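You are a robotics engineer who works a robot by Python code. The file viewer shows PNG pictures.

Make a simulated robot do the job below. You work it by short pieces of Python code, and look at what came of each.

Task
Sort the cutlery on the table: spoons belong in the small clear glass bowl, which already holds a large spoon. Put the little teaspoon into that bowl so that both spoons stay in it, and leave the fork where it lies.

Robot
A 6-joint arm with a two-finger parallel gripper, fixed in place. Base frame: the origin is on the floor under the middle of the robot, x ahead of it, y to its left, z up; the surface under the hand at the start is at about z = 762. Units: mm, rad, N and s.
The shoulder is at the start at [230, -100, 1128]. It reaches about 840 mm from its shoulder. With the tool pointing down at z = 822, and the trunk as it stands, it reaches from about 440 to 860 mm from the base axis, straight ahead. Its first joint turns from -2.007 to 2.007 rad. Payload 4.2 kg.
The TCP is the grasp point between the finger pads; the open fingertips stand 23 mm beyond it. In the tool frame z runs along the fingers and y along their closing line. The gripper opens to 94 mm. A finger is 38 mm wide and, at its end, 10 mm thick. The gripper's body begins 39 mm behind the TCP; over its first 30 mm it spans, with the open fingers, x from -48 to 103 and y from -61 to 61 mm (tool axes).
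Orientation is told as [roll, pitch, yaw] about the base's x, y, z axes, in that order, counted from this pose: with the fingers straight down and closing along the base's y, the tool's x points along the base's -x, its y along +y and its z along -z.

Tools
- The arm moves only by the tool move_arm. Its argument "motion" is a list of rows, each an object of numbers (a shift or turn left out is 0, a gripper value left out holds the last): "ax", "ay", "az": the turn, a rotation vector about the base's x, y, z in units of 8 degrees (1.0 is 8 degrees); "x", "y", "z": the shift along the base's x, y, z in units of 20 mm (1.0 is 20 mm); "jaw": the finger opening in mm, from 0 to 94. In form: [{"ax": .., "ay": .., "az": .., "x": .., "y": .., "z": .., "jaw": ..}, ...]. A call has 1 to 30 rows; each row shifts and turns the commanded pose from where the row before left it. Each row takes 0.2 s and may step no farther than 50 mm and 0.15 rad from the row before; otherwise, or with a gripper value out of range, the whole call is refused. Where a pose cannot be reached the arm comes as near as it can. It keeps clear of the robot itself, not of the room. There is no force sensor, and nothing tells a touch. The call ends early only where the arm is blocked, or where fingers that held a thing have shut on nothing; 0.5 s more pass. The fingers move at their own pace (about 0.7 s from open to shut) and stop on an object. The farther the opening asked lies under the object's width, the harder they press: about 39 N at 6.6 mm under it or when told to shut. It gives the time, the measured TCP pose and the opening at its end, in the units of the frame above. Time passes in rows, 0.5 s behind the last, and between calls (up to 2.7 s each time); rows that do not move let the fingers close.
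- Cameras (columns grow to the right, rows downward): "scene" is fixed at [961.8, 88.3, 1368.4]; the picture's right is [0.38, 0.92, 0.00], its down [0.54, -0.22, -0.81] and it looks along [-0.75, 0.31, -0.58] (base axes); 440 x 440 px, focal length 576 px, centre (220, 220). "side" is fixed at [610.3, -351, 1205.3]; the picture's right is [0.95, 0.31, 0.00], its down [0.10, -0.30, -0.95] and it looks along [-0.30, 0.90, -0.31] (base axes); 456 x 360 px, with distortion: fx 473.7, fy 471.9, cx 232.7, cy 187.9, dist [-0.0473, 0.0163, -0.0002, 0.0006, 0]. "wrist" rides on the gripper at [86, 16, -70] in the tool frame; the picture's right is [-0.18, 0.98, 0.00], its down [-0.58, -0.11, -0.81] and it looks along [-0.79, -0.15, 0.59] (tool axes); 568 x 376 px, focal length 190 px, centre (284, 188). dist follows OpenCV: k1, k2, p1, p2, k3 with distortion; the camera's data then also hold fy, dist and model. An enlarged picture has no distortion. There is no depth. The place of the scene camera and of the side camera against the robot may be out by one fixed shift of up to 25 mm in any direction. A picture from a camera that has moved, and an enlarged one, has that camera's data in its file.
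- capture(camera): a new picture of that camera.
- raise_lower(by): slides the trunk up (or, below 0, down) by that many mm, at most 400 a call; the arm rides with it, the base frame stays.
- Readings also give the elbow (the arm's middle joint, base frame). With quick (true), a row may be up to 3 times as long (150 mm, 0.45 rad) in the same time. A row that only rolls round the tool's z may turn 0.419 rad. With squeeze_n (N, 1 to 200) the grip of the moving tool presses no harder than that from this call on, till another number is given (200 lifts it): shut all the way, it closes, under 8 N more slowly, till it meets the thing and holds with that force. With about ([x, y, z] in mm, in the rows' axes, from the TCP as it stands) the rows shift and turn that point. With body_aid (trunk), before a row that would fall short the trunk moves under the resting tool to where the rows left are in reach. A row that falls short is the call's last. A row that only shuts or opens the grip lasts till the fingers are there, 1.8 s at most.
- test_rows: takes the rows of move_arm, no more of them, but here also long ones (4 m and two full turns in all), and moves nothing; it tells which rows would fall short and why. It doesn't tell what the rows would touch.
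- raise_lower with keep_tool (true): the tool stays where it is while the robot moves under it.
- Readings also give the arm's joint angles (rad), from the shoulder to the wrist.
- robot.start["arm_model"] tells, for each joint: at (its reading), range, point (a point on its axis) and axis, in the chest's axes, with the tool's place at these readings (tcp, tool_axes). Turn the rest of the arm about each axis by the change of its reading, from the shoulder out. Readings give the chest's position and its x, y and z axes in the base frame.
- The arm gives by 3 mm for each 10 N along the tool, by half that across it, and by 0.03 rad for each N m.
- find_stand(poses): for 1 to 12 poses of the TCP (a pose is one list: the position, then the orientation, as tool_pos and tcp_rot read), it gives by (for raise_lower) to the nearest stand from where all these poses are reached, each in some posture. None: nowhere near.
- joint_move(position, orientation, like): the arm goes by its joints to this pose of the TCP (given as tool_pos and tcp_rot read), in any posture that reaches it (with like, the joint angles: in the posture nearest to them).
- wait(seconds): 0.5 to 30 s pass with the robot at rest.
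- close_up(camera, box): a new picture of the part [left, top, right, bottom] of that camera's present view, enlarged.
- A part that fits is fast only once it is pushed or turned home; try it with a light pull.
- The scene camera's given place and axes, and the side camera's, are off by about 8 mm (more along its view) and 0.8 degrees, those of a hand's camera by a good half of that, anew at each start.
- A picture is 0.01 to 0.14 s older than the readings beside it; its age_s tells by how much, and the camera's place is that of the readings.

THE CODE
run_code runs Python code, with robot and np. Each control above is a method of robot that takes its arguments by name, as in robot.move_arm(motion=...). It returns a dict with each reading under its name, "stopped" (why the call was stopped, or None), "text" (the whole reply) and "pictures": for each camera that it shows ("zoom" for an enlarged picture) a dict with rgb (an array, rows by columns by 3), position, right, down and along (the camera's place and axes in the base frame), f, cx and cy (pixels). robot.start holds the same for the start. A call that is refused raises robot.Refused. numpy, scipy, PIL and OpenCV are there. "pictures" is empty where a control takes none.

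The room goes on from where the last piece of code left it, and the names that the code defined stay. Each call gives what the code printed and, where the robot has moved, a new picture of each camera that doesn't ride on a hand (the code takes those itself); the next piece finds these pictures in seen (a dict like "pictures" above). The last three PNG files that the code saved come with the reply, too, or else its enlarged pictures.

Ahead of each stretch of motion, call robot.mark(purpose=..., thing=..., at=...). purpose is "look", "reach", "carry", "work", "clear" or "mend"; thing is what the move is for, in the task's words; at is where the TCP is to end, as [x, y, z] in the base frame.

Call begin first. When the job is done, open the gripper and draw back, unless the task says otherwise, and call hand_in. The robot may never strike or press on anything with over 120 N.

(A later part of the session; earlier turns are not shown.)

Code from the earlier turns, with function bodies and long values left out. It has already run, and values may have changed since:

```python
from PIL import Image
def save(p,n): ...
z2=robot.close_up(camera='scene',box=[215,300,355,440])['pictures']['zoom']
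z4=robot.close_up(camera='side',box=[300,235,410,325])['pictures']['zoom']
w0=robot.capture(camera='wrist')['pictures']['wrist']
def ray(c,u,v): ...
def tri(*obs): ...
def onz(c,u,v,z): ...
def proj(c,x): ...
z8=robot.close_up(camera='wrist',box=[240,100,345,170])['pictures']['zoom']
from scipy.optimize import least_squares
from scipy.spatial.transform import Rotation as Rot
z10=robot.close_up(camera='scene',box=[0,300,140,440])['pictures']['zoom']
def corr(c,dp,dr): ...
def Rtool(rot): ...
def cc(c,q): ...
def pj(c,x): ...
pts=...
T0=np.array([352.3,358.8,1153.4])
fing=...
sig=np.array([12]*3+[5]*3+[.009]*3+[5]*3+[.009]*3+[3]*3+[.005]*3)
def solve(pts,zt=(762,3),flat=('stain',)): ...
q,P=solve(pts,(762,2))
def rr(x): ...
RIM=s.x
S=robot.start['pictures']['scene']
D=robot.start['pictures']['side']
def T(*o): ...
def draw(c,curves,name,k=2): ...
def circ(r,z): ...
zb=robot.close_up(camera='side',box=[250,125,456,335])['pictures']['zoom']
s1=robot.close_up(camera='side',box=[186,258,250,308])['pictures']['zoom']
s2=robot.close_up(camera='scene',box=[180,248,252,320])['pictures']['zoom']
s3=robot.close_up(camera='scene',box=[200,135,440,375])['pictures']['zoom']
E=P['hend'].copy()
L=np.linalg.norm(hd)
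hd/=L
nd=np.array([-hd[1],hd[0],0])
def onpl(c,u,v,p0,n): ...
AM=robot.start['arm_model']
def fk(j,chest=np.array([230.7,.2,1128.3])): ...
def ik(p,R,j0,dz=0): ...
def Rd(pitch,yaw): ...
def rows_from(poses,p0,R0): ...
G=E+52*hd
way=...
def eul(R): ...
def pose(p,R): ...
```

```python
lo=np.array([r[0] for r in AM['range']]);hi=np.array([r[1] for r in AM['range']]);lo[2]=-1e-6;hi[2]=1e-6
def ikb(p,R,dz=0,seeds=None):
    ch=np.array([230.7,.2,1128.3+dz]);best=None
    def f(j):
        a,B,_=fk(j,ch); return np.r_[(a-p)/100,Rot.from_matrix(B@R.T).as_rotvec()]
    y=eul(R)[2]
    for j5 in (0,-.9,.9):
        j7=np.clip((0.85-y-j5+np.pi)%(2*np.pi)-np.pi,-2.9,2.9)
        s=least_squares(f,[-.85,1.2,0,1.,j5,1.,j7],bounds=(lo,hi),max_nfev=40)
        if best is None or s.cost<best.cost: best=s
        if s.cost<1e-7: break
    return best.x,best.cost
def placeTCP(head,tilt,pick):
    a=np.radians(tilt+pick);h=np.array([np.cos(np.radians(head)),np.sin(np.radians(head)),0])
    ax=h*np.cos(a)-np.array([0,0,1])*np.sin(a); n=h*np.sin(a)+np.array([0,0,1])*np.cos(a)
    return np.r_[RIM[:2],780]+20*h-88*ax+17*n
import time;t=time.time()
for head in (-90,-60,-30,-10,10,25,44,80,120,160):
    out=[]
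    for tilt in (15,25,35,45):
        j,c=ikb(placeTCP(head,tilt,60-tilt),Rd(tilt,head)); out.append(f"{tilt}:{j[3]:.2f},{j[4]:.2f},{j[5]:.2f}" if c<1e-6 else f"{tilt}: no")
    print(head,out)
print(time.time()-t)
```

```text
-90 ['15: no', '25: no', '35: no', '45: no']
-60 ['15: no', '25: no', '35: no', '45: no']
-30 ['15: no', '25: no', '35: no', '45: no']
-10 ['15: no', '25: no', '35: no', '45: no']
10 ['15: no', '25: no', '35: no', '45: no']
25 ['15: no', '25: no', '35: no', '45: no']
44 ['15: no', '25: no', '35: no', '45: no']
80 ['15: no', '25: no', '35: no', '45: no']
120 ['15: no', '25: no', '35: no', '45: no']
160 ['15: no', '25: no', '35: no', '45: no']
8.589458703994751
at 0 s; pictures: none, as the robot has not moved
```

```python
def graspTCP(tilt,s=42,clear=0.5,zt=762.4):
    t=np.radians(tilt); g=E+hd*(s+19*np.cos(t)-23*np.sin(t)); g[2]=zt+clear+19*np.sin(t)+23*np.cos(t); return g
for tilt in (0,20,30):
  g=graspTCP(tilt)
  for zm,f in ((1000,.3),(950,.2),(900,.2)):
    w=[([365,345,zm],Rd(-tilt*f,-20),30),(g+[0,0,50],Rd(-tilt,-27.9),30),(g,Rd(-tilt,-27.9),None)]
    print(tilt,zm,f,robot.test_rows(motion=rows_from(w,T0,Rd(0,0)))['text'][:200])
for tilt in (30,40,45):
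  g=graspTCP(tilt)
  w=[([390,335,950],Rd(10,130),30),(g+[0,0,40],Rd(tilt,152.1),30),(g,Rd(tilt,152.1),None)]
  print('flip',tilt,ikb(g,Rd(tilt,152.1))[0].round(2),robot.test_rows(motion=rows_from(w,T0,Rd(0,0)))['text'][:300],robot.find_stand(poses=[pose(g,Rd(tilt,152.1))])['text'])
```

```text
0 1000 0.3 every row is in reach
0 950 0.2 every row is in reach
0 900 0.2 every row is in reach
20 1000 0.3 would fall short: row 2, 3 (row 2: the arm would meet the robot's body; short by 150.0 mm and 0.262 rad; another posture of the arm reaches the last pose; with body_aid the robot looks for a place fro
20 950 0.2 would fall short: row 2, 3 (row 2: the arm would meet the robot's body; short by 101.0 mm and 0.279 rad; another posture of the arm reaches the last pose; with body_aid the robot looks for a place fro
20 900 0.2 would fall short: row 2, 3 (row 2: the arm would meet the robot's body; short by 55.0 mm and 0.279 rad; another posture of the arm reaches the last pose; with body_aid the robot looks for a place from
30 1000 0.3 would fall short: row 1, 2, 3 (row 1: the arm would meet the robot's body; short by 6.0 mm and 0.017 rad; another posture of the arm reaches the last pose; with body_aid the robot looks for a place fr
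30 950 0.2 would fall short: row 1, 2, 3 (row 1: the arm would meet the robot's body; short by 28.0 mm and 0.052 rad; another posture of the arm reaches the last pose; with body_aid the robot looks for a place f
30 900 0.2 would fall short: row 1, 2, 3 (row 1: the arm would meet the robot's body; short by 40.0 mm and 0.052 rad; another posture of the arm reaches the last pose; with body_aid the robot looks for a place f
flip 30 [-1.59  1.32  0.    1.34  0.68  0.77 -1.46] would fall short: row 2, 3 (row 2: the arm would meet the robot's body; short by 114.0 mm and 0.471 rad; another posture of the arm reaches the last pose; with body_aid the robot looks for a place from which the rows are in reach) by: 0.0
flip 40 [-1.65  1.35  0.    1.35  0.8   0.71 -1.46] would fall short: row 2, 3 (row 2: the arm would meet the robot's body; short by 119.0 mm and 0.611 rad; another posture of the arm reaches the last pose; with body_aid the robot looks for a place from which the rows are in reach) by: 0.0
flip 45 [-1.68  1.38  0.    1.31  0.88  0.72 -1.48] would fall short: row 2, 3 (row 2: the arm would meet the robot's body; short by 121.0 mm and 0.681 rad; no clear posture reaches the last pose from here; it does with the tool turned by [-0.035, 0.227, -0.14] rad about the base axes; with body_aid the robot looks for a place from which the rows are by: None
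at 0 s; pictures: scene, side
```

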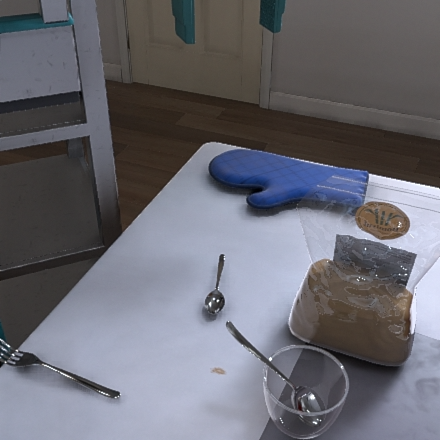

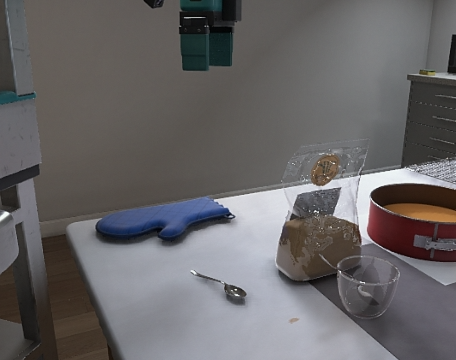

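```python
idx=[0,1,3,4,5,6]
def ikb(p,R,dz=0,j0=None):
    ch=np.array([230.7,.2,1128.3+dz]);best=None
    def f(x):
        j=np.insert(x,2,0);a,B,_=fk(j,ch); return np.r_[(a-p)/100,Rot.from_matrix(B@R.T).as_rotvec()]
    y=eul(R)[2]
    seeds=[np.clip(np.array(j0)[idx],lo[idx]+1e-3,hi[idx]-1e-3)] if j0 is not None else [[-.85,1.2,1.,j5,1.,np.clip((0.85-y-j5+np.pi)%(2*np.pi)-np.pi,-2.9,2.9)] for j5 in (0,-.9,.9)]
    for x0 in seeds:
        s=least_squares(f,x0,bounds=(lo[idx],hi[idx]),max_nfev=60)
        if best is None or s.cost<best.cost: best=s
        if s.cost<1e-7: break
    return np.insert(best.x,2,0),best.cost
for dz in (0,-100):
 for head in (-120,-90,-70,-50,-30,-10,10,25,44,80,120,160):
    out=[]
    for tilt in (15,25,35,45,60):
        j,c=ikb(placeTCP(head,tilt,60-tilt),Rd(tilt,head),dz); out.append(f"{tilt}:{j[3]:.2f},{j[4]:.2f},{j[5]:.2f}" if c<1e-6 else f"{tilt}: no {c:.3f}")
    print(dz,head,out)
for tilt in (20,25,30):
  g=graspTCP(tilt)
  for zm in (880,860,845,830):
    w=[([365,345,zm],Rd(-3,-25),30),(g+[0,0,25],Rd(-tilt,-27.9),30),(g,Rd(-tilt,-27.9),None)]
    print(tilt,zm,robot.test_rows(motion=rows_from(w,T0,Rd(0,0)))['text'][:120])
```

```text
0 -120 ['15:1.37,-0.06,0.42', '25:1.50,-0.10,0.15', '35:1.61,-0.15,-0.12', '45:1.69,-0.21,-0.38', '60:1.74,-0.38,-0.73']
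0 -90 ['15:1.31,-0.21,0.51', '25:1.41,-0.34,0.31', '35:1.47,-0.47,0.13', '45:1.51,-0.62,-0.04', '60:1.50,-0.87,-0.22']
0 -70 ['15:1.24,-0.30,0.62', '25:1.28,-0.47,0.49', '35:1.30,-0.64,0.38', '45:1.28,-0.81,0.29', '60:1.19,-1.06,0.17']
0 -50 ['15:1.16,-0.36,0.75', '25:1.12,-0.59,0.71', '35:1.04,-0.82,0.68', '45:0.89,-1.06,0.64', '60: no 0.000']
0 -30 ['15:1.06,-0.40,0.89', '25:0.89,-0.74,0.95', '35: no 0.001', '45: no 0.009', '60: no 0.036']
0 -10 ['15:0.97,-0.41,1.02', '25: no 0.001', '35: no 0.014', '45: no 0.044', '60: no 0.115']
0 10 ['15:0.90,-0.35,1.13', '25: no 0.004', '35: no 0.030', '45: no 0.069', '60: no 0.164']
0 25 ['15:0.88,-0.25,1.19', '25: no 0.004', '35: no 0.017', '45: no 0.053', '60: no 0.145']
0 44 ['15:0.87,-0.05,1.22', '25: no 0.000', '35: no 0.009', '45: no 0.040', '60: no 0.127']
0 80 ['15:0.89,0.31,1.17', '25: no 0.004', '35: no 0.032', '45: no 0.060', '60: no 0.153']
0 120 ['15:1.03,0.41,0.94', '25:0.76,0.84,1.06', '35: no 0.004', '45: no 0.020', '60: no 0.062']
0 160 ['15:1.21,0.32,0.66', '25:1.23,0.51,0.57', '35:1.21,0.70,0.49', '45:1.17,0.88,0.42', '60:1.02,1.15,0.32']
-100 -120 ['15:1.41,-0.07,0.58', '25:1.55,-0.10,0.31', '35:1.67,-0.15,0.04', '45:1.77,-0.20,-0.22', '60:1.86,-0.33,-0.60']
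-100 -90 ['15:1.35,-0.24,0.66', '25:1.46,-0.36,0.46', '35:1.54,-0.49,0.26', '45:1.60,-0.62,0.08', '60:1.63,-0.85,-0.15']
-100 -70 ['15:1.29,-0.34,0.76', '25:1.33,-0.52,0.62', '35:1.36,-0.68,0.50', '45:1.37,-0.84,0.38', '60:1.34,-1.07,0.22']
-100 -50 ['15:1.20,-0.42,0.89', '25:1.17,-0.67,0.83', '35:1.10,-0.91,0.76', '45:1.00,-1.13,0.69', '60:0.71,-1.46,0.56']
-100 -30 ['15:1.10,-0.49,1.02', '25:0.90,-0.92,1.06', '35: no 0.002', '45: no 0.009', '60: no 0.031']
-100 -10 ['15:1.00,-0.53,1.15', '25: no 0.002', '35: no 0.011', '45: no 0.049', '60: no 0.113']
-100 10 ['15:0.93,-0.49,1.27', '25:0.18,0.88,1.93', '35: no 0.007', '45: no 0.038', '60: no 0.130']
-100 25 ['15:0.92,-0.36,1.32', '25:0.32,0.71,1.86', '35: no 0.005', '45: no 0.031', '60: no 0.113']
-100 44 ['15:0.93,-0.08,1.35', '25:0.55,0.33,1.72', '35: no 0.003', '45: no 0.026', '60: no 0.103']
-100 80 ['15:0.92,0.44,1.30', '25:0.25,-0.80,1.90', '35: no 0.006', '45: no 0.034', '60: no 0.121']
-100 120 ['15:1.06,0.51,1.07', '25: no 0.000', '35: no 0.006', '45: no 0.021', '60: no 0.057']
-100 160 ['15:1.26,0.37,0.81', '25:1.28,0.57,0.70', '35:1.28,0.76,0.59', '45:1.26,0.93,0.49', '60:1.19,1.17,0.35']
20 880 every row is in reach
20 860 every row is in reach
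20 845 every row is in reach
20 830 every row is in reach
25 880 every row is in reach
25 860 every row is in reach
25 845 every row is in reach
25 830 every row is in reach
30 880 would fall short: row 2, 3 (row 2: the arm would meet the robot's body; short by 54.0 mm and 0.384 rad; another posture 
30 860 every row is in reach
30 845 every row is in reach
30 830 every row is in reach
at 0 s; pictures: scene, side
```

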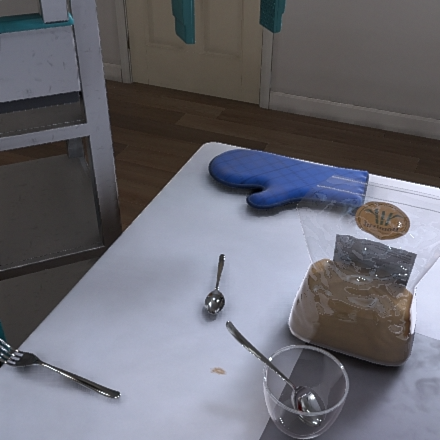

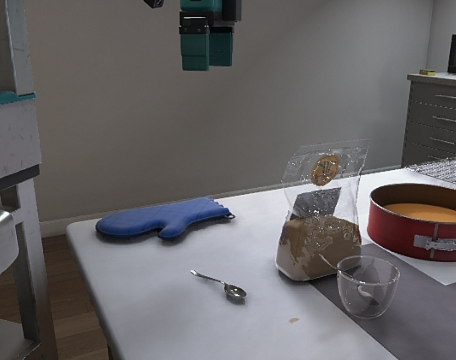

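```python
def sm(t): t=np.clip(t,0,1); return t*t*(3-2*t)
def trap(t,a=.15):
    t=np.clip(t,0,1);v=1/(1-a)
    return v*t*t/(2*a) if t<a else (1-v*(1-t)**2/(2*a) if t>1-a else v*(t-a/2))
PT=35; g=graspTCP(PT,s=46); print(g)
def approach(h=32,t0=.5,N=26,bulge=15,off=np.zeros(3)):
    w=[]
    for i in range(1,N+1):
        t=i/N; f=sm(t); p=T0+(g+[0,0,h]-T0)*f+hd*bulge*np.sin(np.pi*t)**2+off*min(1,3*t)
        w.append((p,Rd(PT*trap((t-t0)/(1-t0),.3),152.1*trap(t/.95,.15)),94-(94-32)*min(1,i/12)))
    return w
for h,t0,b in ((32,.5,15),(32,.6,15),(32,.65,15),(32,.6,25),(25,.65,15)):
  for off in (np.zeros(3),np.array([-8,0,8.])):
    w=approach(h,t0,bulge=b,off=off); rows=rows_from(w,T0,Rd(0,0))
    print(h,t0,b,off,round(max(np.radians(8*np.linalg.norm([r['ax'],r['ay'],r['az']])) for r in rows),3),robot.test_rows(motion=rows_from(w+[(g+off,Rd(PT,152.1),None)],T0,Rd(0,0)))['text'][:130])
```

```text
[350.386 350.068 792.638]
32 0.5 15 [0. 0. 0.] 0.143 would fall short: row 18, 19, 20, 21, 22, 23, 24, 25 (row 18: the arm would meet the robot's body; short by 16.0 mm and 0.14 rad; 
32 0.5 15 [-8.  0.  8.] 0.143 would fall short: row 17, 18, 19, 20, 21, 22, 23, 24, 25 (row 17: the arm would meet the robot's body; short by 10.0 mm and 0.087 
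32 0.6 15 [0. 0. 0.] 0.152 would fall short: row 19, 20, 21, 22, 23, 24, 25, 26, 27 (row 19: the arm would meet the robot's body; short by 10.0 mm and 0.105 
32 0.6 15 [-8.  0.  8.] 0.152 would fall short: row 19, 20, 21, 22, 23, 24, 25, 26, 27 (row 19: the arm would meet the robot's body; short by 18.0 mm and 0.157 
32 0.65 15 [0. 0. 0.] 0.159 would fall short: row 21, 25, 26, 27 (row 21: the arm would meet the robot's body; short by 12.0 mm and 0.157 rad; another posture
32 0.65 15 [-8.  0.  8.] 0.159 would fall short: row 19, 20, 21, 22, 23, 24, 25, 26, 27 (row 19: the arm would meet the robot's body; short by 6.0 mm and 0.052 r
32 0.6 25 [0. 0. 0.] 0.152 would fall short: row 20, 21, 22, 23, 24, 25, 26, 27 (row 20: the arm would meet the robot's body; short by 17.0 mm and 0.175 rad;
32 0.6 25 [-8.  0.  8.] 0.152 would fall short: row 19, 20, 21, 22, 23, 24, 25, 26, 27 (row 19: the arm would meet the robot's body; short by 12.0 mm and 0.105 
25 0.65 15 [0. 0. 0.] 0.159 would fall short: row 25, 26, 27 (row 25: the arm would meet the robot's body; short by 5.0 mm and 0.052 rad; another posture of t
25 0.65 15 [-8.  0.  8.] 0.159 would fall short: row 19, 20, 21, 22, 23, 24, 25, 26, 27 (row 19: the arm would meet the robot's body; short by 6.0 mm and 0.052 r
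at 0 s; pictures: scene, side
```

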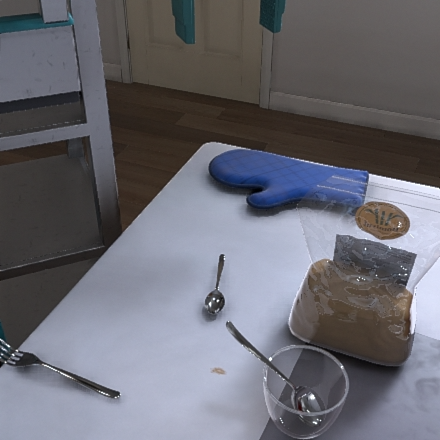

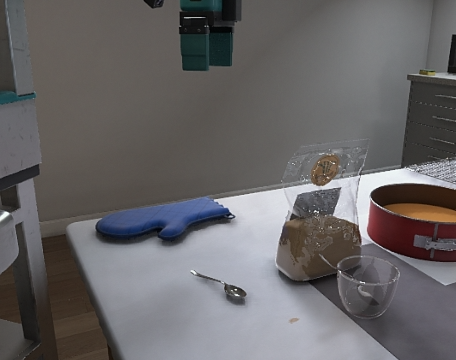

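```python
import re
for yaw,sg in ((152.1,1),(-27.9,-1)):
  for tilt in (5,10,15,20,25,30,35,40):
    gg=graspTCP(tilt,46)
    w=[([400,335,900],Rd(0,yaw),30),([400,335,720],Rd(0,yaw),30),(np.r_[gg[:2],720],Rd(sg*tilt,yaw),30),(np.r_[gg[:2],1000],Rd(sg*tilt,yaw),30)]
    tx=robot.test_rows(motion=rows_from(w,T0,Rd(0,0)))['text']; m=re.search(r'\(row (\d+):.*?short by ([\d.]+)',tx)
    if m:
        zmax=1000-float(m.group(2)); j,c=ikb(np.r_[gg[:2],zmax],Rd(sg*tilt,yaw)); print(yaw,tilt,'row',m.group(1),'zmax',zmax,'over grasp',round(zmax-gg[2]),j.round(2),[p.round() for p in fk(j)[2][3:5]])
    else: print(yaw,tilt,tx)
```

```text
152.1 5 every row is in reach
152.1 10 row 4 zmax 859.0 over grasp 70 [-1.38  0.96  0.    1.75  0.19  0.47 -1.36] [array([ 289.,  202., 1299.]), array([ 314.,  331., 1101.])]
152.1 15 row 4 zmax 851.0 over grasp 61 [-1.43  1.    0.    1.71  0.28  0.5  -1.35] [array([ 275.,  211., 1287.]), array([ 293.,  340., 1088.])]
152.1 20 row 4 zmax 856.0 over grasp 65 [-1.48  1.01  0.    1.69  0.38  0.55 -1.36] [array([ 260.,  215., 1282.]), array([ 273.,  347., 1086.])]
152.1 25 row 4 zmax 863.0 over grasp 71 [-1.52  1.03  0.    1.65  0.48  0.6  -1.38] [array([ 246.,  218., 1278.]), array([ 252.,  355., 1084.])]
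152.1 30 row 4 zmax 877.0 over grasp 85 [-1.57  1.03  0.    1.62  0.59  0.66 -1.41] [array([ 231.,  219., 1276.]), array([ 232.,  361., 1086.])]
152.1 35 row 4 zmax 809.0 over grasp 16 [-1.61  1.24  0.    1.48  0.67  0.64 -1.4 ] [array([ 219.,  243., 1207.]), array([ 214.,  372., 1008.])]
152.1 40 row 4 zmax 827.0 over grasp 34 [-1.64  1.25  0.    1.44  0.79  0.7  -1.46] [array([ 205.,  242., 1205.]), array([ 195.,  377., 1011.])]
-27.9 5 every row is in reach
-27.9 10 row 4 zmax 856.0 over grasp 67 [-1.38  0.97  0.    1.75  0.19  0.47  1.78] [array([ 290.,  203., 1297.]), array([ 314.,  331., 1098.])]
-27.9 15 row 4 zmax 851.0 over grasp 61 [-1.43  1.    0.    1.71  0.28  0.5   1.79] [array([ 275.,  211., 1287.]), array([ 294.,  340., 1089.])]
-27.9 20 row 4 zmax 853.0 over grasp 62 [-1.48  1.02  0.    1.68  0.38  0.54  1.78] [array([ 260.,  216., 1280.]), array([ 273.,  348., 1083.])]
-27.9 25 row 4 zmax 862.0 over grasp 70 [-1.52  1.03  0.    1.65  0.48  0.6   1.76] [array([ 246.,  219., 1277.]), array([ 252.,  355., 1083.])]
-27.9 30 row 4 zmax 876.0 over grasp 84 [-1.57  1.04  0.    1.62  0.59  0.66  1.73] [array([ 232.,  220., 1275.]), array([ 232.,  361., 1085.])]
-27.9 35 row 4 zmax 808.0 over grasp 15 [-1.61  1.24  0.    1.48  0.67  0.64  1.74] [array([ 219.,  243., 1207.]), array([ 215.,  372., 1008.])]
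-27.9 40 row 4 zmax 826.0 over grasp 33 [-1.64  1.25  0.    1.44  0.79  0.7   1.68] [array([ 205.,  243., 1205.]), array([ 195.,  377., 1010.])]
at 0 s; pictures: scene, side
```

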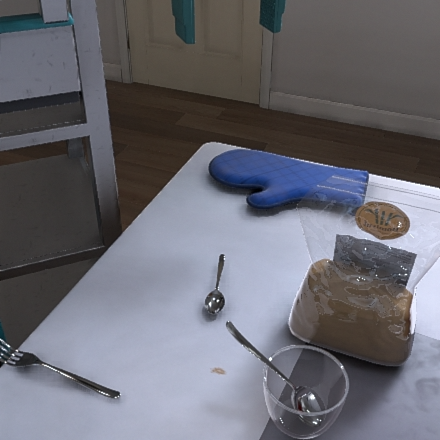

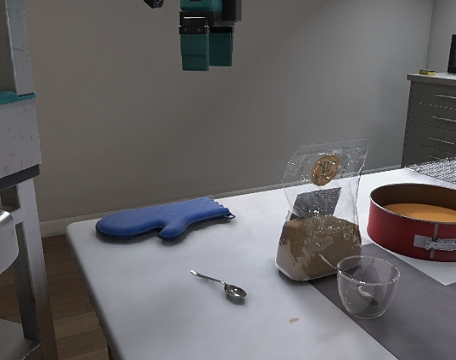

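```python
from scipy.interpolate import PchipInterpolator
def spline(keys):
    k=np.array(keys,float); f=PchipInterpolator(k[:,0],k[:,1:]); return [(v[:3],Rd(v[3],v[4]),(v[5] if len(v)>5 else None)) for v in f(np.arange(1,k[-1,0]+1))]
PT=30; g=graspTCP(PT,s=44); print(g)
keys=[[0,*T0,0,0,94],[1,353.5,358,1138,0,-1,88],[4,366,351,1015,-2,-12,58],[7,376,338,895,-7,-23,34],[9,372,338,848,-13,-27,32],[11,360,345,828,-23,-27.9,32],[13,g[0],g[1],g[2]+28,-30,-27.9,32]]
w=spline(keys); rows=rows_from(w,T0,Rd(0,0))
j=AM['at']
for (p,R,_),r in zip(w,rows):
    j,c=ikb(p,R,0,j); print(p.round(),j.round(2),round(20*np.linalg.norm([r['x'],r['y'],r['z']])),round(np.radians(8*np.linalg.norm([r['ax'],r['ay'],r['az']])),3))
print(robot.test_rows(motion=rows_from(w+[(g,Rd(-30,-27.9),None)],T0,Rd(0,0)))['text'])
print(robot.test_rows(motion=rows_from([(p+[-6,0,6],R,a) for p,R,a in w],T0,Rd(0,0)))['text'])
for head in (0,10,20,30):
    for tilt in (17,19,21,23):
        p=placeTCP(head,tilt,30); print(head,tilt,[ (ikb(p+[0,0,h],Rd(tilt,head))[0][3:6].round(2),round(ikb(p+[0,0,h],Rd(tilt,head))[1],5)) for h in (0,80)])
```

```text
[350.901 349.796 792.319]
[ 354.  358. 1138.] [-1.31  0.44  0.    1.62 -0.    1.08  1.33] 15 0.017
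[ 357.  356. 1106.] [-1.3   0.48  0.    1.67  0.01  0.99  1.36] 32 0.047
[ 361.  354. 1060.] [-1.3   0.54  0.    1.73  0.03  0.87  1.42] 46 0.074
[ 366.  351. 1015.] [-1.3   0.61  0.    1.77  0.05  0.75  1.48] 46 0.074
[370. 346. 972.] [-1.3   0.69  0.    1.8   0.07  0.65  1.54] 43 0.072
[374. 341. 930.] [-1.3   0.78  0.    1.82  0.1   0.55  1.6 ] 43 0.075
[376. 338. 895.] [-1.32  0.86  0.    1.8   0.14  0.49  1.66] 35 0.066
[375. 338. 868.] [-1.35  0.93  0.    1.78  0.18  0.46  1.71] 27 0.062
[372. 338. 848.] [-1.38  0.99  0.    1.74  0.24  0.46  1.75] 20 0.065
[367. 341. 836.] [-1.44  1.05  0.    1.7   0.33  0.49  1.78] 14 0.086
[360. 345. 828.] [-1.49  1.1   0.    1.64  0.43  0.53  1.79] 11 0.089
[355. 348. 823.] [-1.54  1.14  0.    1.59  0.5   0.57  1.78] 8 0.067
[351. 350. 820.] [-1.57  1.17  0.    1.55  0.57  0.6   1.77] 5 0.055
would fall short: row 8, 9, 10, 11, 12, 13 (row 8: the arm would meet the robot's body; short by 15.0 mm and 0.035 rad; another posture of the arm reaches the last pose; with body_aid the robot looks for a place from which the rows are in reach)
would fall short: row 8, 9, 10, 11, 12, 13 (row 8: the arm would meet the robot's body; short by 27.0 mm and 0.07 rad; the last pose is in reach with the trunk moved by 50.0 mm; with body_aid the robot looks for a place from which the rows are in reach)
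0 17 [(array([ 0.98, -0.42,  1.05]), np.float64(0.0)), (array([ 1.03, -0.51,  1.14]), np.float64(0.0))]
0 19 [(array([ 0.91, -0.51,  1.1 ]), np.float64(0.0)), (array([ 0.95, -0.64,  1.2 ]), np.float64(0.0))]
0 21 [(array([ 0.81, -0.65,  1.17]), np.float64(0.0)), (array([ 0.76, -0.93,  1.28]), np.float64(0.0))]
0 23 [(array([ 0.62, -0.89,  1.25]), np.float64(7e-05)), (array([ 0.73, -0.99,  1.28]), np.float64(0.00065))]
10 17 [(array([ 0.97, -0.38,  1.1 ]), np.float64(0.0)), (array([ 1.02, -0.46,  1.2 ]), np.float64(0.0))]
10 19 [(array([ 0.89, -0.47,  1.16]), np.float64(0.0)), (array([ 0.93, -0.61,  1.26]), np.float64(0.0))]
10 21 [(array([ 0.76, -0.64,  1.24]), np.float64(0.0)), (array([ 0.75, -0.9 ,  1.34]), np.float64(7e-05))]
10 23 [(array([ 0.63, -0.82,  1.3 ]), np.float64(0.00034)), (array([ 0.75, -0.91,  1.33]), np.float64(0.00134))]
20 17 [(array([ 0.96, -0.31,  1.14]), np.float64(0.0)), (array([ 1.02, -0.38,  1.24]), np.float64(0.0))]
20 19 [(array([ 0.88, -0.39,  1.21]), np.float64(0.0)), (array([ 0.92, -0.52,  1.31]), np.float64(0.0))]
20 21 [(array([ 0.75, -0.55,  1.3 ]), np.float64(0.0)), (array([ 0.76, -0.81,  1.39]), np.float64(9e-05))]
20 23 [(array([ 0.63, -0.73,  1.36]), np.float64(0.00039)), (array([ 0.76, -0.8 ,  1.39]), np.float64(0.0015))]
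30 17 [(array([ 0.96, -0.21,  1.17]), np.float64(0.0)), (array([ 1.02, -0.27,  1.26]), np.float64(0.0))]
30 19 [(array([ 0.88, -0.28,  1.24]), np.float64(0.0)), (array([ 0.94, -0.38,  1.34]), np.float64(0.0))]
30 21 [(array([ 0.77, -0.39,  1.33]), np.float64(0.0)), (array([ 0.76, -0.7 ,  1.45]), np.float64(0.0))]
30 23 [(array([ 0.62, -0.61,  1.42]), np.float64(0.00014)), (array([ 0.75, -0.67,  1.46]), np.float64(0.00091))]
at 0 s; pictures: scene, side
```

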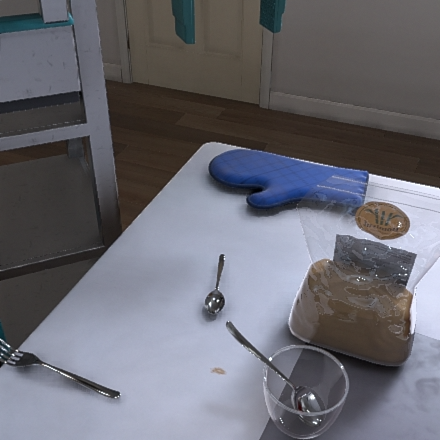

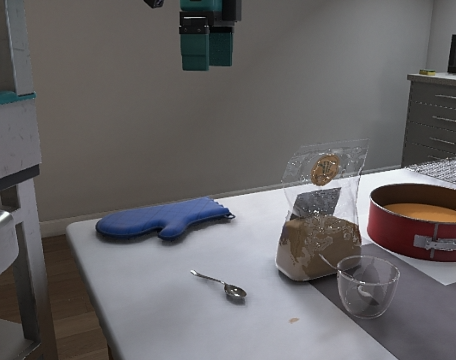

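```python
keys=[[0,*T0,0,0,94],[1,353.5,358,1138,0,-1,88],[4,366,351,1012,-1,-12,58],[7,376,338,882,-3,-23,34],[9,372,338,834,-11,-27,32],[11,360,345,824,-23,-27.9,32],[13,g[0],g[1],g[2]+28,-30,-27.9,32]]
w=spline(keys); rows=rows_from(w,T0,Rd(0,0))
print([round(20*np.linalg.norm([r['x'],r['y'],r['z']])) for r in rows])
t1=robot.test_rows(motion=rows_from(w+[(g,Rd(-30,-27.9),None)],T0,Rd(0,0)))['text']
t2=robot.test_rows(motion=rows_from([(p+[-5,0,5],R,a) for p,R,a in w],T0,Rd(0,0)))['text']; print(t1,t2)
if t1.startswith('every') and t2.startswith('every'):
    robot.mark(purpose='reach',thing='little teaspoon',at=[float(v) for v in g])
    r=robot.move_arm(motion=rows); print(r['text']); cp,cR=w[-1][0],w[-1][1]
    w1=robot.capture(camera='wrist')['pictures']['wrist']; w1['n']='wrist'; w1['Rt']=Rtool(r['tcp_rot']); draw(w1,[[P['hend'],P['neck'],P['tip']]],'a.png')
```

```text
[15, 33, 47, 47, 46, 47, 38, 30, 19, 9, 9, 6, 5]
every row is in reach every row is in reach
time: 3.1
tool_pos: [351.1, 349.2, 819.8]
tcp_rot: [0.0, -0.526, -0.486]
gripper_width: 30.8
joint angles: [-1.569, 1.169, 0.0, 1.552, 0.571, 0.602, 1.77]
elbow: [229.2, 236.8, 1228.5]
joints allow a turn about the tool's z of: [1.222, -4.712]
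trunk travel left (down, up): [-723.0, 267.0]
chest position: [230.6, 0.2, 1128.3]
chest axes: [[1.0, 0.0, 0.0001], [0.0, 1.0, -0.0001], [-0.0001, 0.0001, 1.0]]
at 3 s; pictures: scene, side, a.png
```

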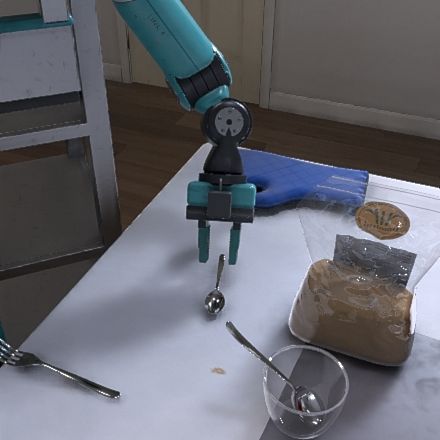

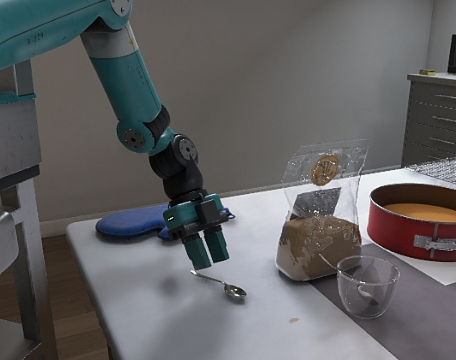

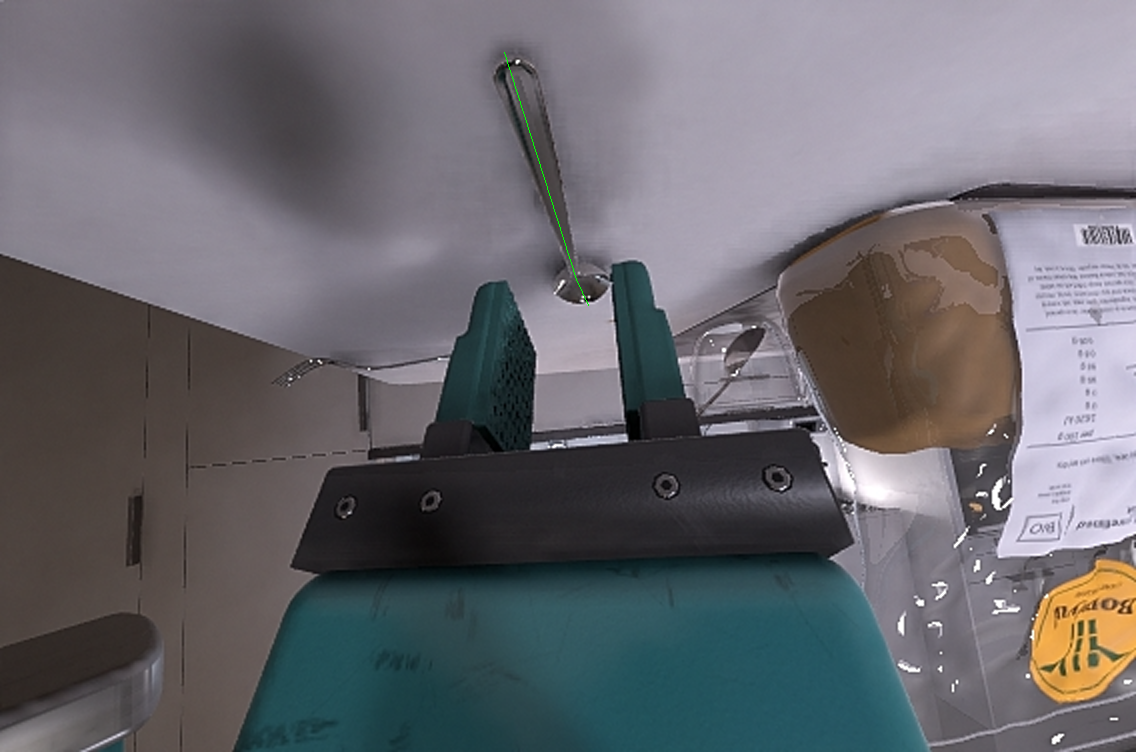

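```python
def cu(cam,box):
    rr_=robot.close_up(camera=cam,box=box); c=rr_['pictures']['zoom']; c['n']=cam
    if cam=='wrist': c['Rt']=Rtool(r['tcp_rot'])
    return c
T1=np.array(r['tool_pos']);R1=Rtool(r['tcp_rot'])
def fingers(T_,R_,wd):
    return [[T_+R_@np.array([x,y,z]) for x,z in((19,-20),(19,23),(-19,23),(-19,-20))] for y in(-wd/2,wd/2)]
a1=cu('side',[150,200,260,288]);a2=cu('scene',[180,215,260,295]);a3=cu('wrist',[190,15,400,165])
draw(a1,fingers(T1,R1,30.8),'a.png');draw(a2,fingers(T1,R1,30.8),'b.png');draw(a3,fingers(T1,R1,30.8),'c.png')
```

```text
at 3 s; pictures: a.png, b.png, c.png
```

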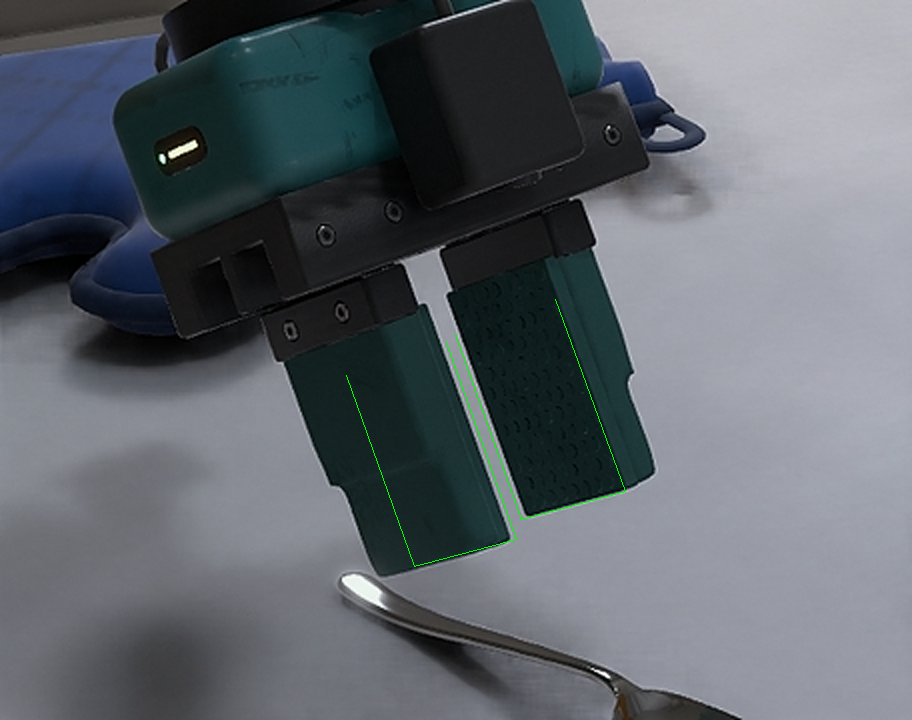

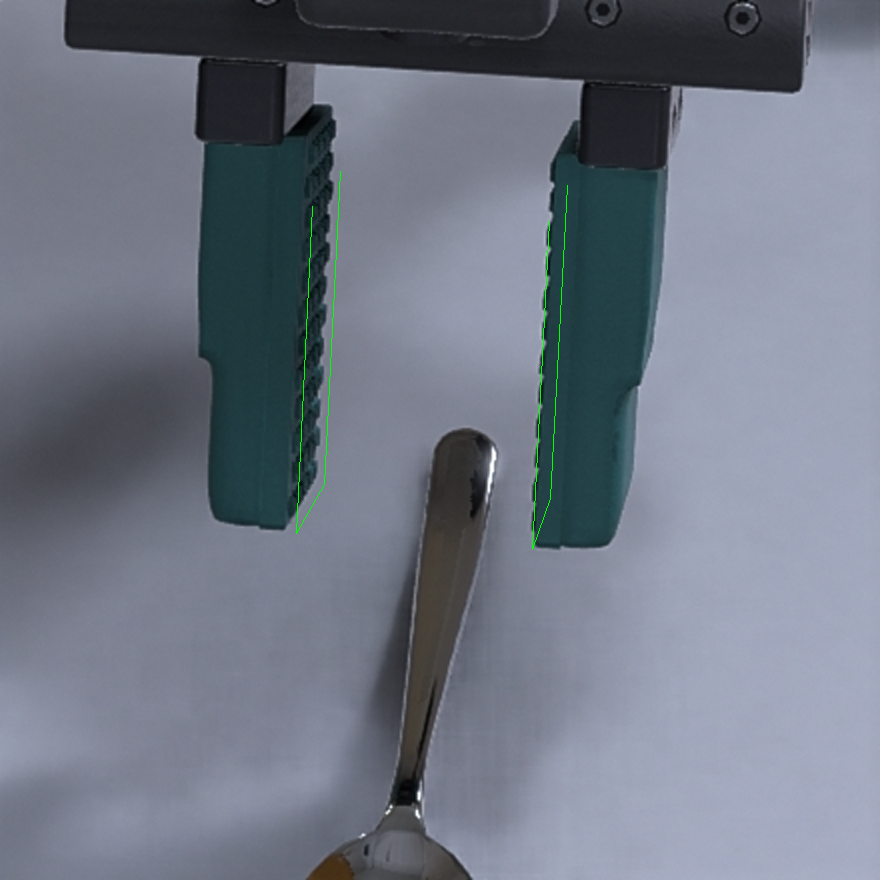

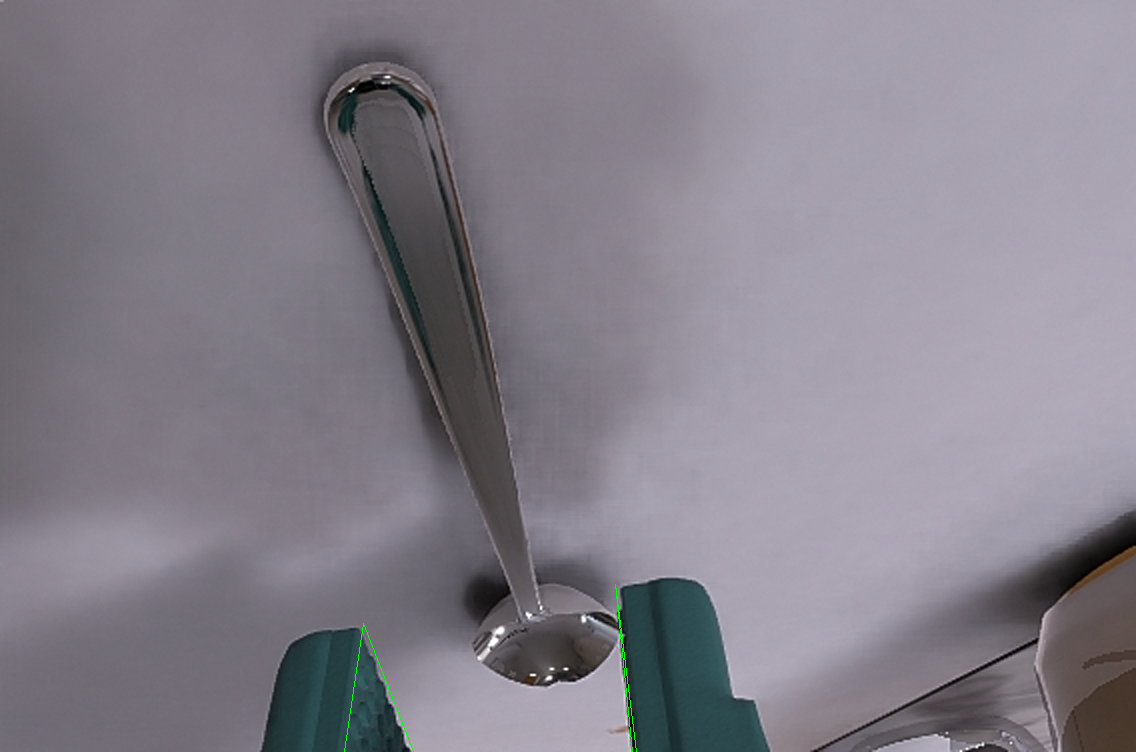

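```python
pts['hend'].append((a3,377/2,64/2,2.5)); pts['tip'].append((a3,548/2,686/2,2)); pts['stain'].append((a3,620/2,730/2,3))
fing2=[(a1,625/2,490/2,-1,16),(a1,527/2,516/2,1,16),(a1,510/2,540/2,-1,-16),(a2,286/2,530/2,-1,-16),(a2,536/2,546/2,-1,16),(a3,361/2,627/2,1,-16),(a3,621/2,586/2,1,16)]
def solve(pts,zt=(762,3),flat=('stain',)):
    names=list(pts)
    x0=np.concatenate([np.zeros(21),[19,23,762]]+[tri(*[o[:3] for o in pts[n]])[0] for n in names])
    def res(x):
        q=x[:21]; r=list(q/sig)+[(x[21]-19)/1,(x[22]-23)/.7,(x[23]-zt[0])/zt[1]]
        for i,n in enumerate(names):
            P=x[24+3*i:27+3*i]
            for c,u,v,s in pts[n]: r+=list((pj(cc(c,q),P)-[u,v])/s)
            if n in flat: r.append((P[2]-x[23])/.2)
        for c,u,v,sx,y,s in fing: r+=list((pj(cc(c,q),T0+[sx*x[21],y+.7*np.sign(y),-x[22]])-[u,v])/s)
        for c,u,v,sx,y in fing2: r+=list((pj(cc(c,q),T1+R1@[sx*x[21],y,x[22]])-[u,v])/1.5)
        return np.array(r)
    s=least_squares(res,x0,x_scale='jac'); C=np.linalg.inv(s.jac.T@s.jac); sd=np.sqrt(np.diag(C))
    print('cost',s.cost,'q',s.x[:24],sd[23])
    P={n:s.x[24+3*i:27+3*i] for i,n in enumerate(names)}
    for i,n in enumerate(names): print(n,P[n].round(1),sd[24+3*i:27+3*i].round(1))
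    return s.x[:21],P
q,P=solve(pts)
E=P['hend'].copy(); hd=P['tip']-E; hd[2]=0; L=np.linalg.norm(hd); hd/=L; nd=np.array([-hd[1],hd[0],0]); print(L,np.degrees(np.arctan2(hd[1],hd[0])))
prof=[]
for u,v in [(108,272),(200,330),(300,380),(400,412),(500,441),(600,470),(700,500),(780,528),(850,570),(1280,810)]:
    X=onpl(s1,u/3,v/3,E,nd); prof.append(X); print(round((X-E)@hd,1),round(X[2],1))
print('corner now',T1+R1@[18.3,0,23],(T1+R1@[18.3,0,23]-E)@hd,(T1-E)@nd,'cam',cc(a3,q)['position'])
a4=cu('wrist',[325,152,421,216]);draw(a4,[circ(RIM[3],RIM[2])],'a.png')
```

```text
cost 22.320941082635997 q [ -0.869   4.564 -19.653  -4.898  -0.477  -2.295   0.003  -0.008  -0.008   4.747   1.27   -1.116   0.001  -0.007  -0.011   4.982   0.691  -1.232
   0.002   0.007  -0.002  18.305  22.94  762.05 ] 1.135944036610965
hend [308.4 373.8 763.8] [0.7 0.6 0.9]
neck [388.6 329.6 775.1] [1.  1.1 1.4]
tip [430.7 305.7 772.1] [1.  0.9 1. ]
bigend [549.2 275.5 883.7] [1.1 1.2 1.3]
stain [516.8 279.  762. ] [0.9 1.1 1.1]
fork [508.6 154.9 765. ] [1.3 1.2 1.9]
140.01269934409254 -29.10163609300369
-1.0 763.7
11.6 763.2
25.0 763.9
38.2 766.2
51.1 768.8
63.7 771.4
76.0 773.8
85.6 775.3
93.9 775.0
142.5 775.0
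corner now [347.317 351.198 790.721] 44.99812097476255 -0.6862285419791316 cam [257.566 417.713 835.964]
at 3 s; pictures: a.png
```

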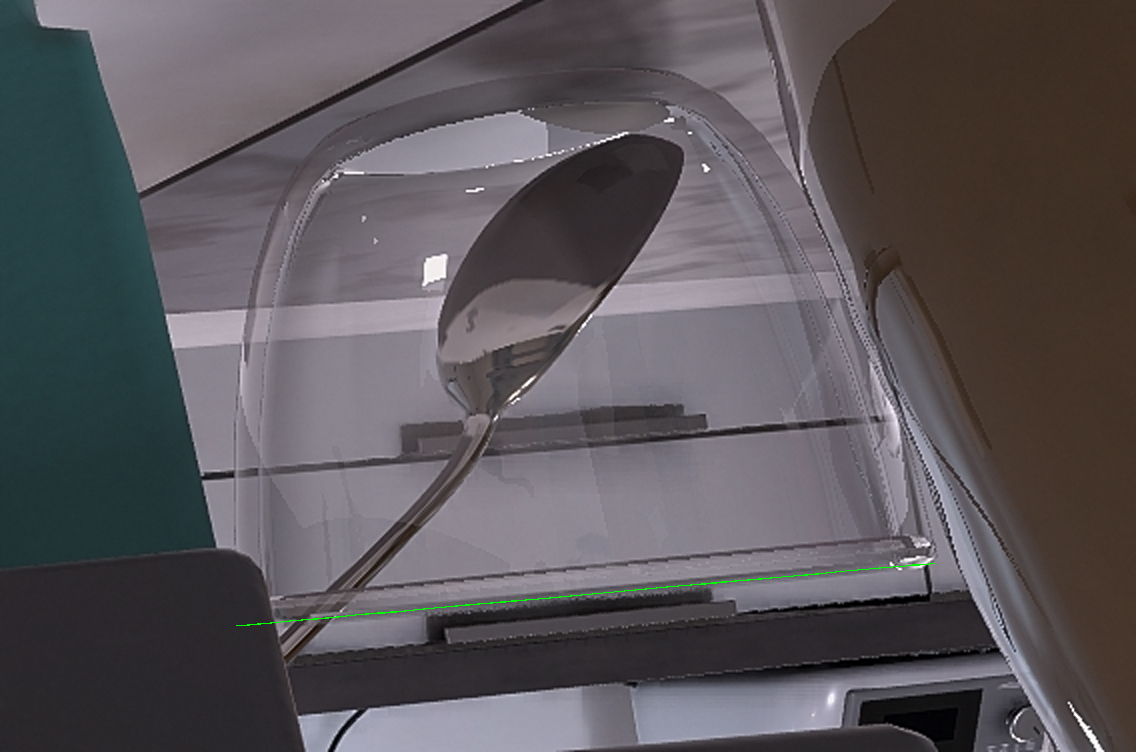

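```python
g=cp+0.7*nd+[0,0,-28.0]
w=[(cp+(g-cp)*f,Rd(-30,-27.9-1.2*f),None) for f in (.3,.7,.92,1)]+[(g,Rd(-30,-29.1),0)]
robot.mark(purpose='reach',thing='little teaspoon',at=[float(v) for v in g])
r=robot.move_arm(motion=rows_from(w,cp,cR),squeeze_n=22); print(r['text']); cp,cR=w[-1][0],w[-1][1]
b1=cu('side',[160,230,270,318]);b2=cu('scene',[175,235,265,325]);b3=cu('wrist',[190,50,400,200])
draw(b1,[],'a.png');draw(b2,[],'b.png');draw(b3,[],'c.png')
print(robot.capture(camera='wrist')['gripper_width'])
```

```text
time: 5.6
tool_pos: [352.1, 350.6, 792.0]
tcp_rot: [0.0, -0.522, -0.508]
gripper_width: 6.5
joint angles: [-1.562, 1.241, 0.0, 1.499, 0.555, 0.592, 1.799]
elbow: [232.7, 243.3, 1206.9]
joints allow a turn about the tool's z of: [1.222, -4.712]
trunk travel left (down, up): [-723.0, 267.0]
chest position: [230.7, 0.2, 1128.3]
chest axes: [[1.0, 0.0, 0.0], [0.0, 1.0, 0.0], [0.0, 0.0, 1.0]]
Traceback (most recent call last):
  File "code21", line 8, in <module>
    print(robot.capture(camera='wrist')['gripper_width'])
          ~~~~~~~~~~~~~~~~~~~~~~~~~~~~~^^^^^^^^^^^^^^^^^
KeyError: 'gripper_width'
at 6 s; pictures: scene, side, a.png, b.png, c.png
```

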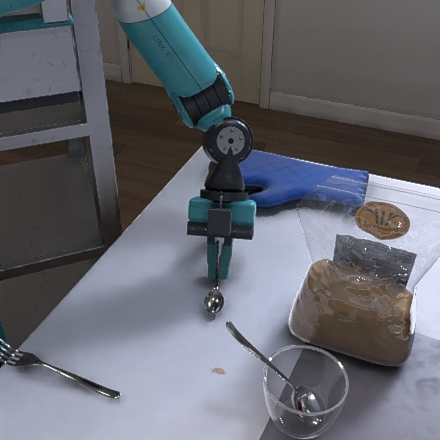

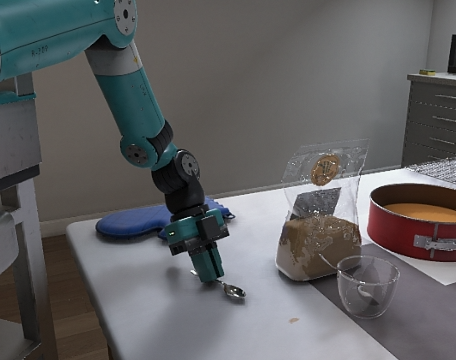

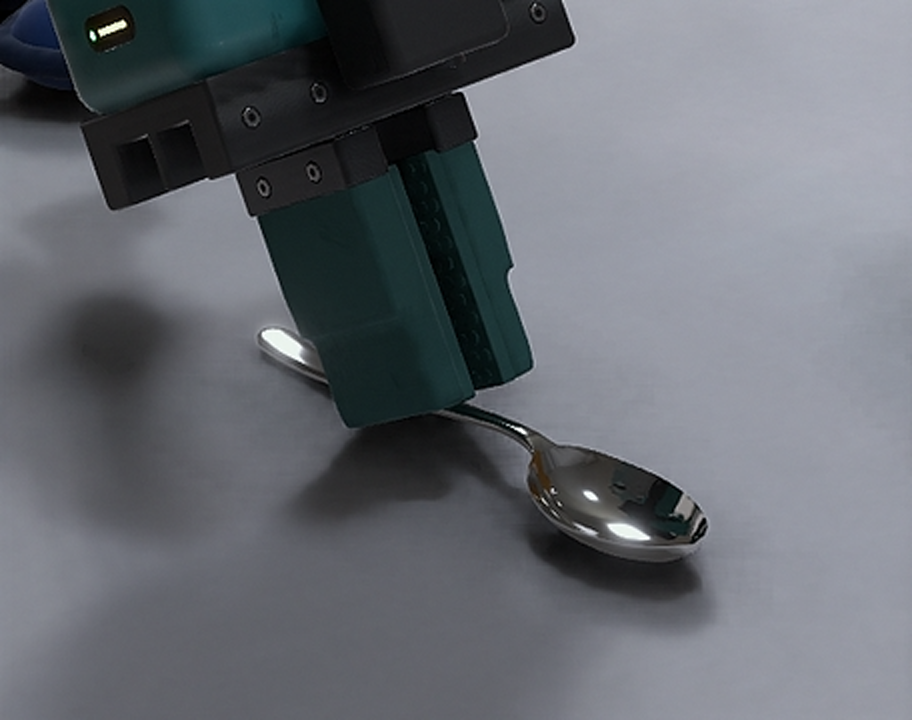

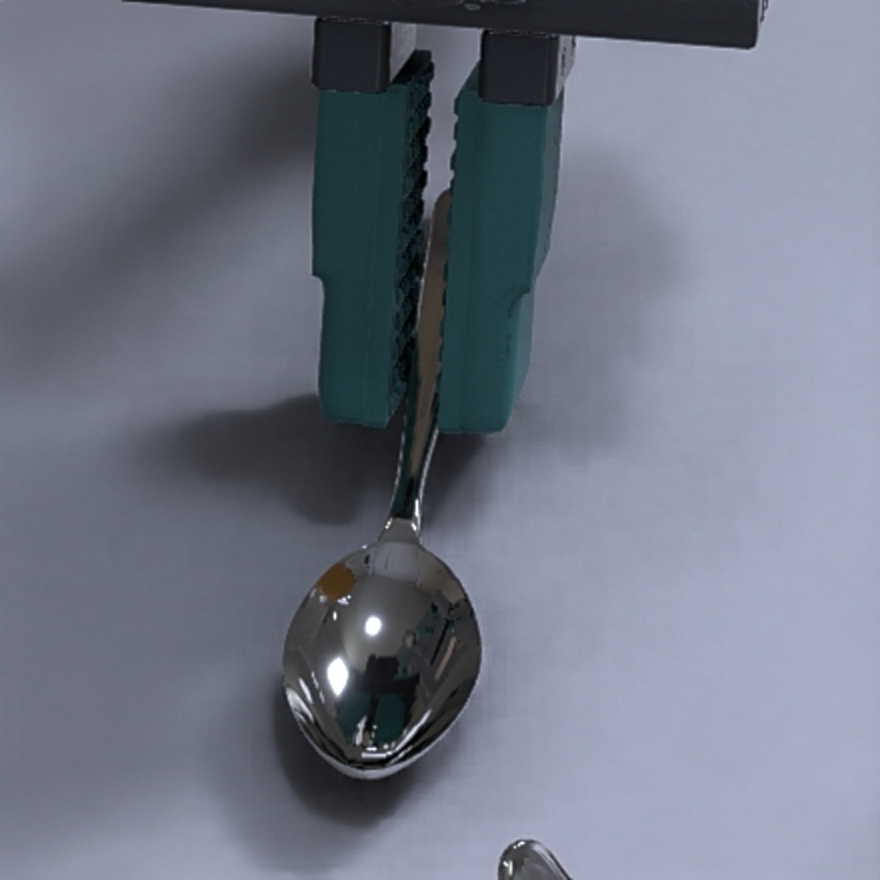

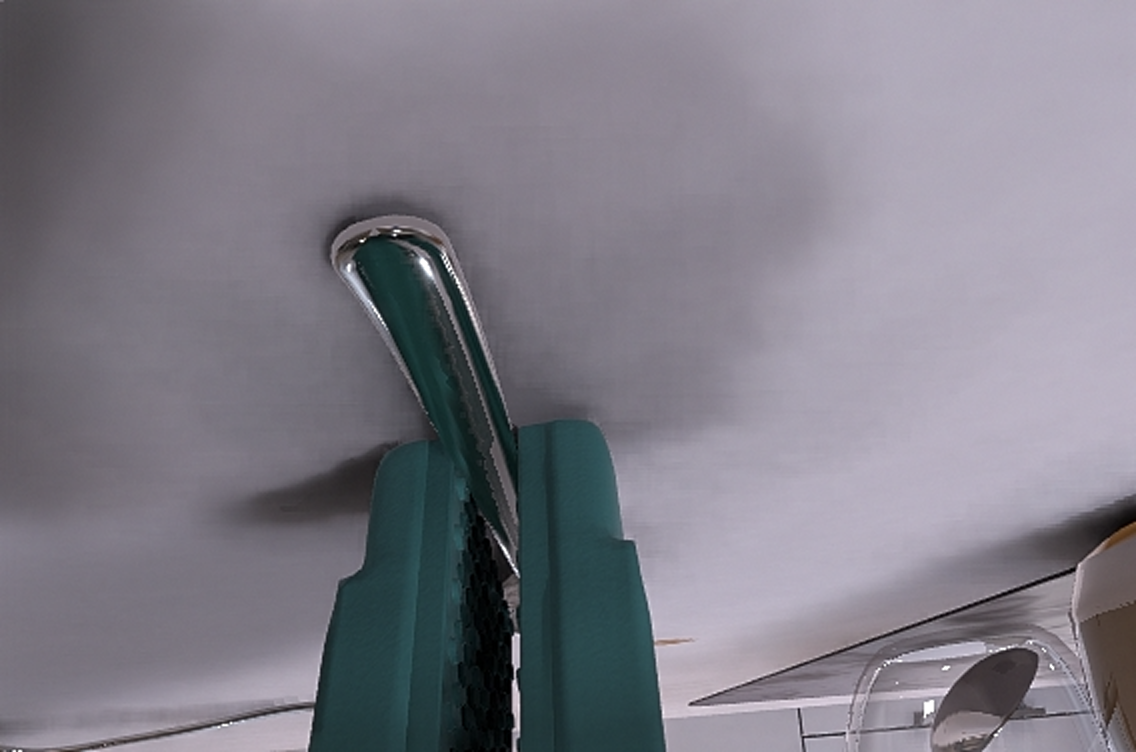

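```python
Tg=np.array(r['tool_pos']);Rg=Rtool(r['tcp_rot'])
s=least_squares(rr,RIM,diff_step=1e-4);RIM=s.x;print(RIM)
bn=T((z2,252,283),(z4,252,199),(z8,283,236),(a4,482/2,416/2));print('neck',bn);bn=bn[0]
U=bn-P['bigend'];U[2]=0;U/=np.linalg.norm(U);V=np.array([-U[1],U[0],0]);C0=np.r_[RIM[:2],0]
uv=lambda X:np.array([(X-C0)@U,(X-C0)@V,X[2]]).round(1)
print(np.degrees(np.arctan2(U[1],U[0])),uv(bn),uv(P['bigend']))
for n,u,v in [('tip',682,150),('low',630,135),('back',500,215),('neck',482,416),('h1',440,495),('h2',330,607)]: print(n,uv(onpl(a4,u/2,v/2,bn,V)))
print('z4 tip',uv(onpl(z4,325,277,bn,V)))
vd=C0-cc(a4,q)['position'];vd[2]=0;vd/=np.linalg.norm(vd)
for n,u,v in [('in',690,115),('in',750,190),('in',820,320),('in',890,530),('in',325,180),('in',280,270),('in',262,400)]:
    X=onpl(a4,u/2,v/2,C0,vd);print(n,round(np.linalg.norm((X-C0)[:2]),1),round(X[2],1))
he=T((b1,260/2,335/2),(b3,386/2,218/2));tp=T((b1,705/2,537/2),(b2,362/2,769/2));print(he,tp)
tipT=Rg.T@(tp[0]-Tg);endT=Rg.T@(he[0]-Tg);print(tipT,endT)
c1=cu('scene',[262,345,352,435]);c2=cu('side',[330,252,406,322]);draw(c1,[],'a.png');draw(c2,[],'b.png')
```

```text
[617.586 340.308 835.323  47.043]
neck (array([611.5, 333.6, 809.9]), [0.8, 0.9, 1.5, 1.7])
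42.98867269499721 [ -9.   -0.8 809.9] [-94.2  -0.8 883.7]
tip [ 32.2  -0.8 769.2]
low [ 23.6  -0.8 766.4]
back [ -0.5  -0.8 777.8]
neck [ -8.2  -0.8 808.3]
h1 [-16.8  -0.8 819.6]
h2 [-36.9  -0.8 834.6]
z4 tip [ 33.6  -0.8 764.1]
in 26.5 767.5
in 32.6 779.9
in 38.8 800.1
in 43.2 830.9
in 24.9 768.1
in 33.3 781.2
in 38.5 801.2
(array([308.5, 374.1, 763.6]), [1.5, 1.5]) (array([432.3, 304.7, 774.5]), [0.2, 0.2])
[-71.368  -1.092  61.241] [57.09  -0.676 -0.076]
at 6 s; pictures: a.png, b.png
```

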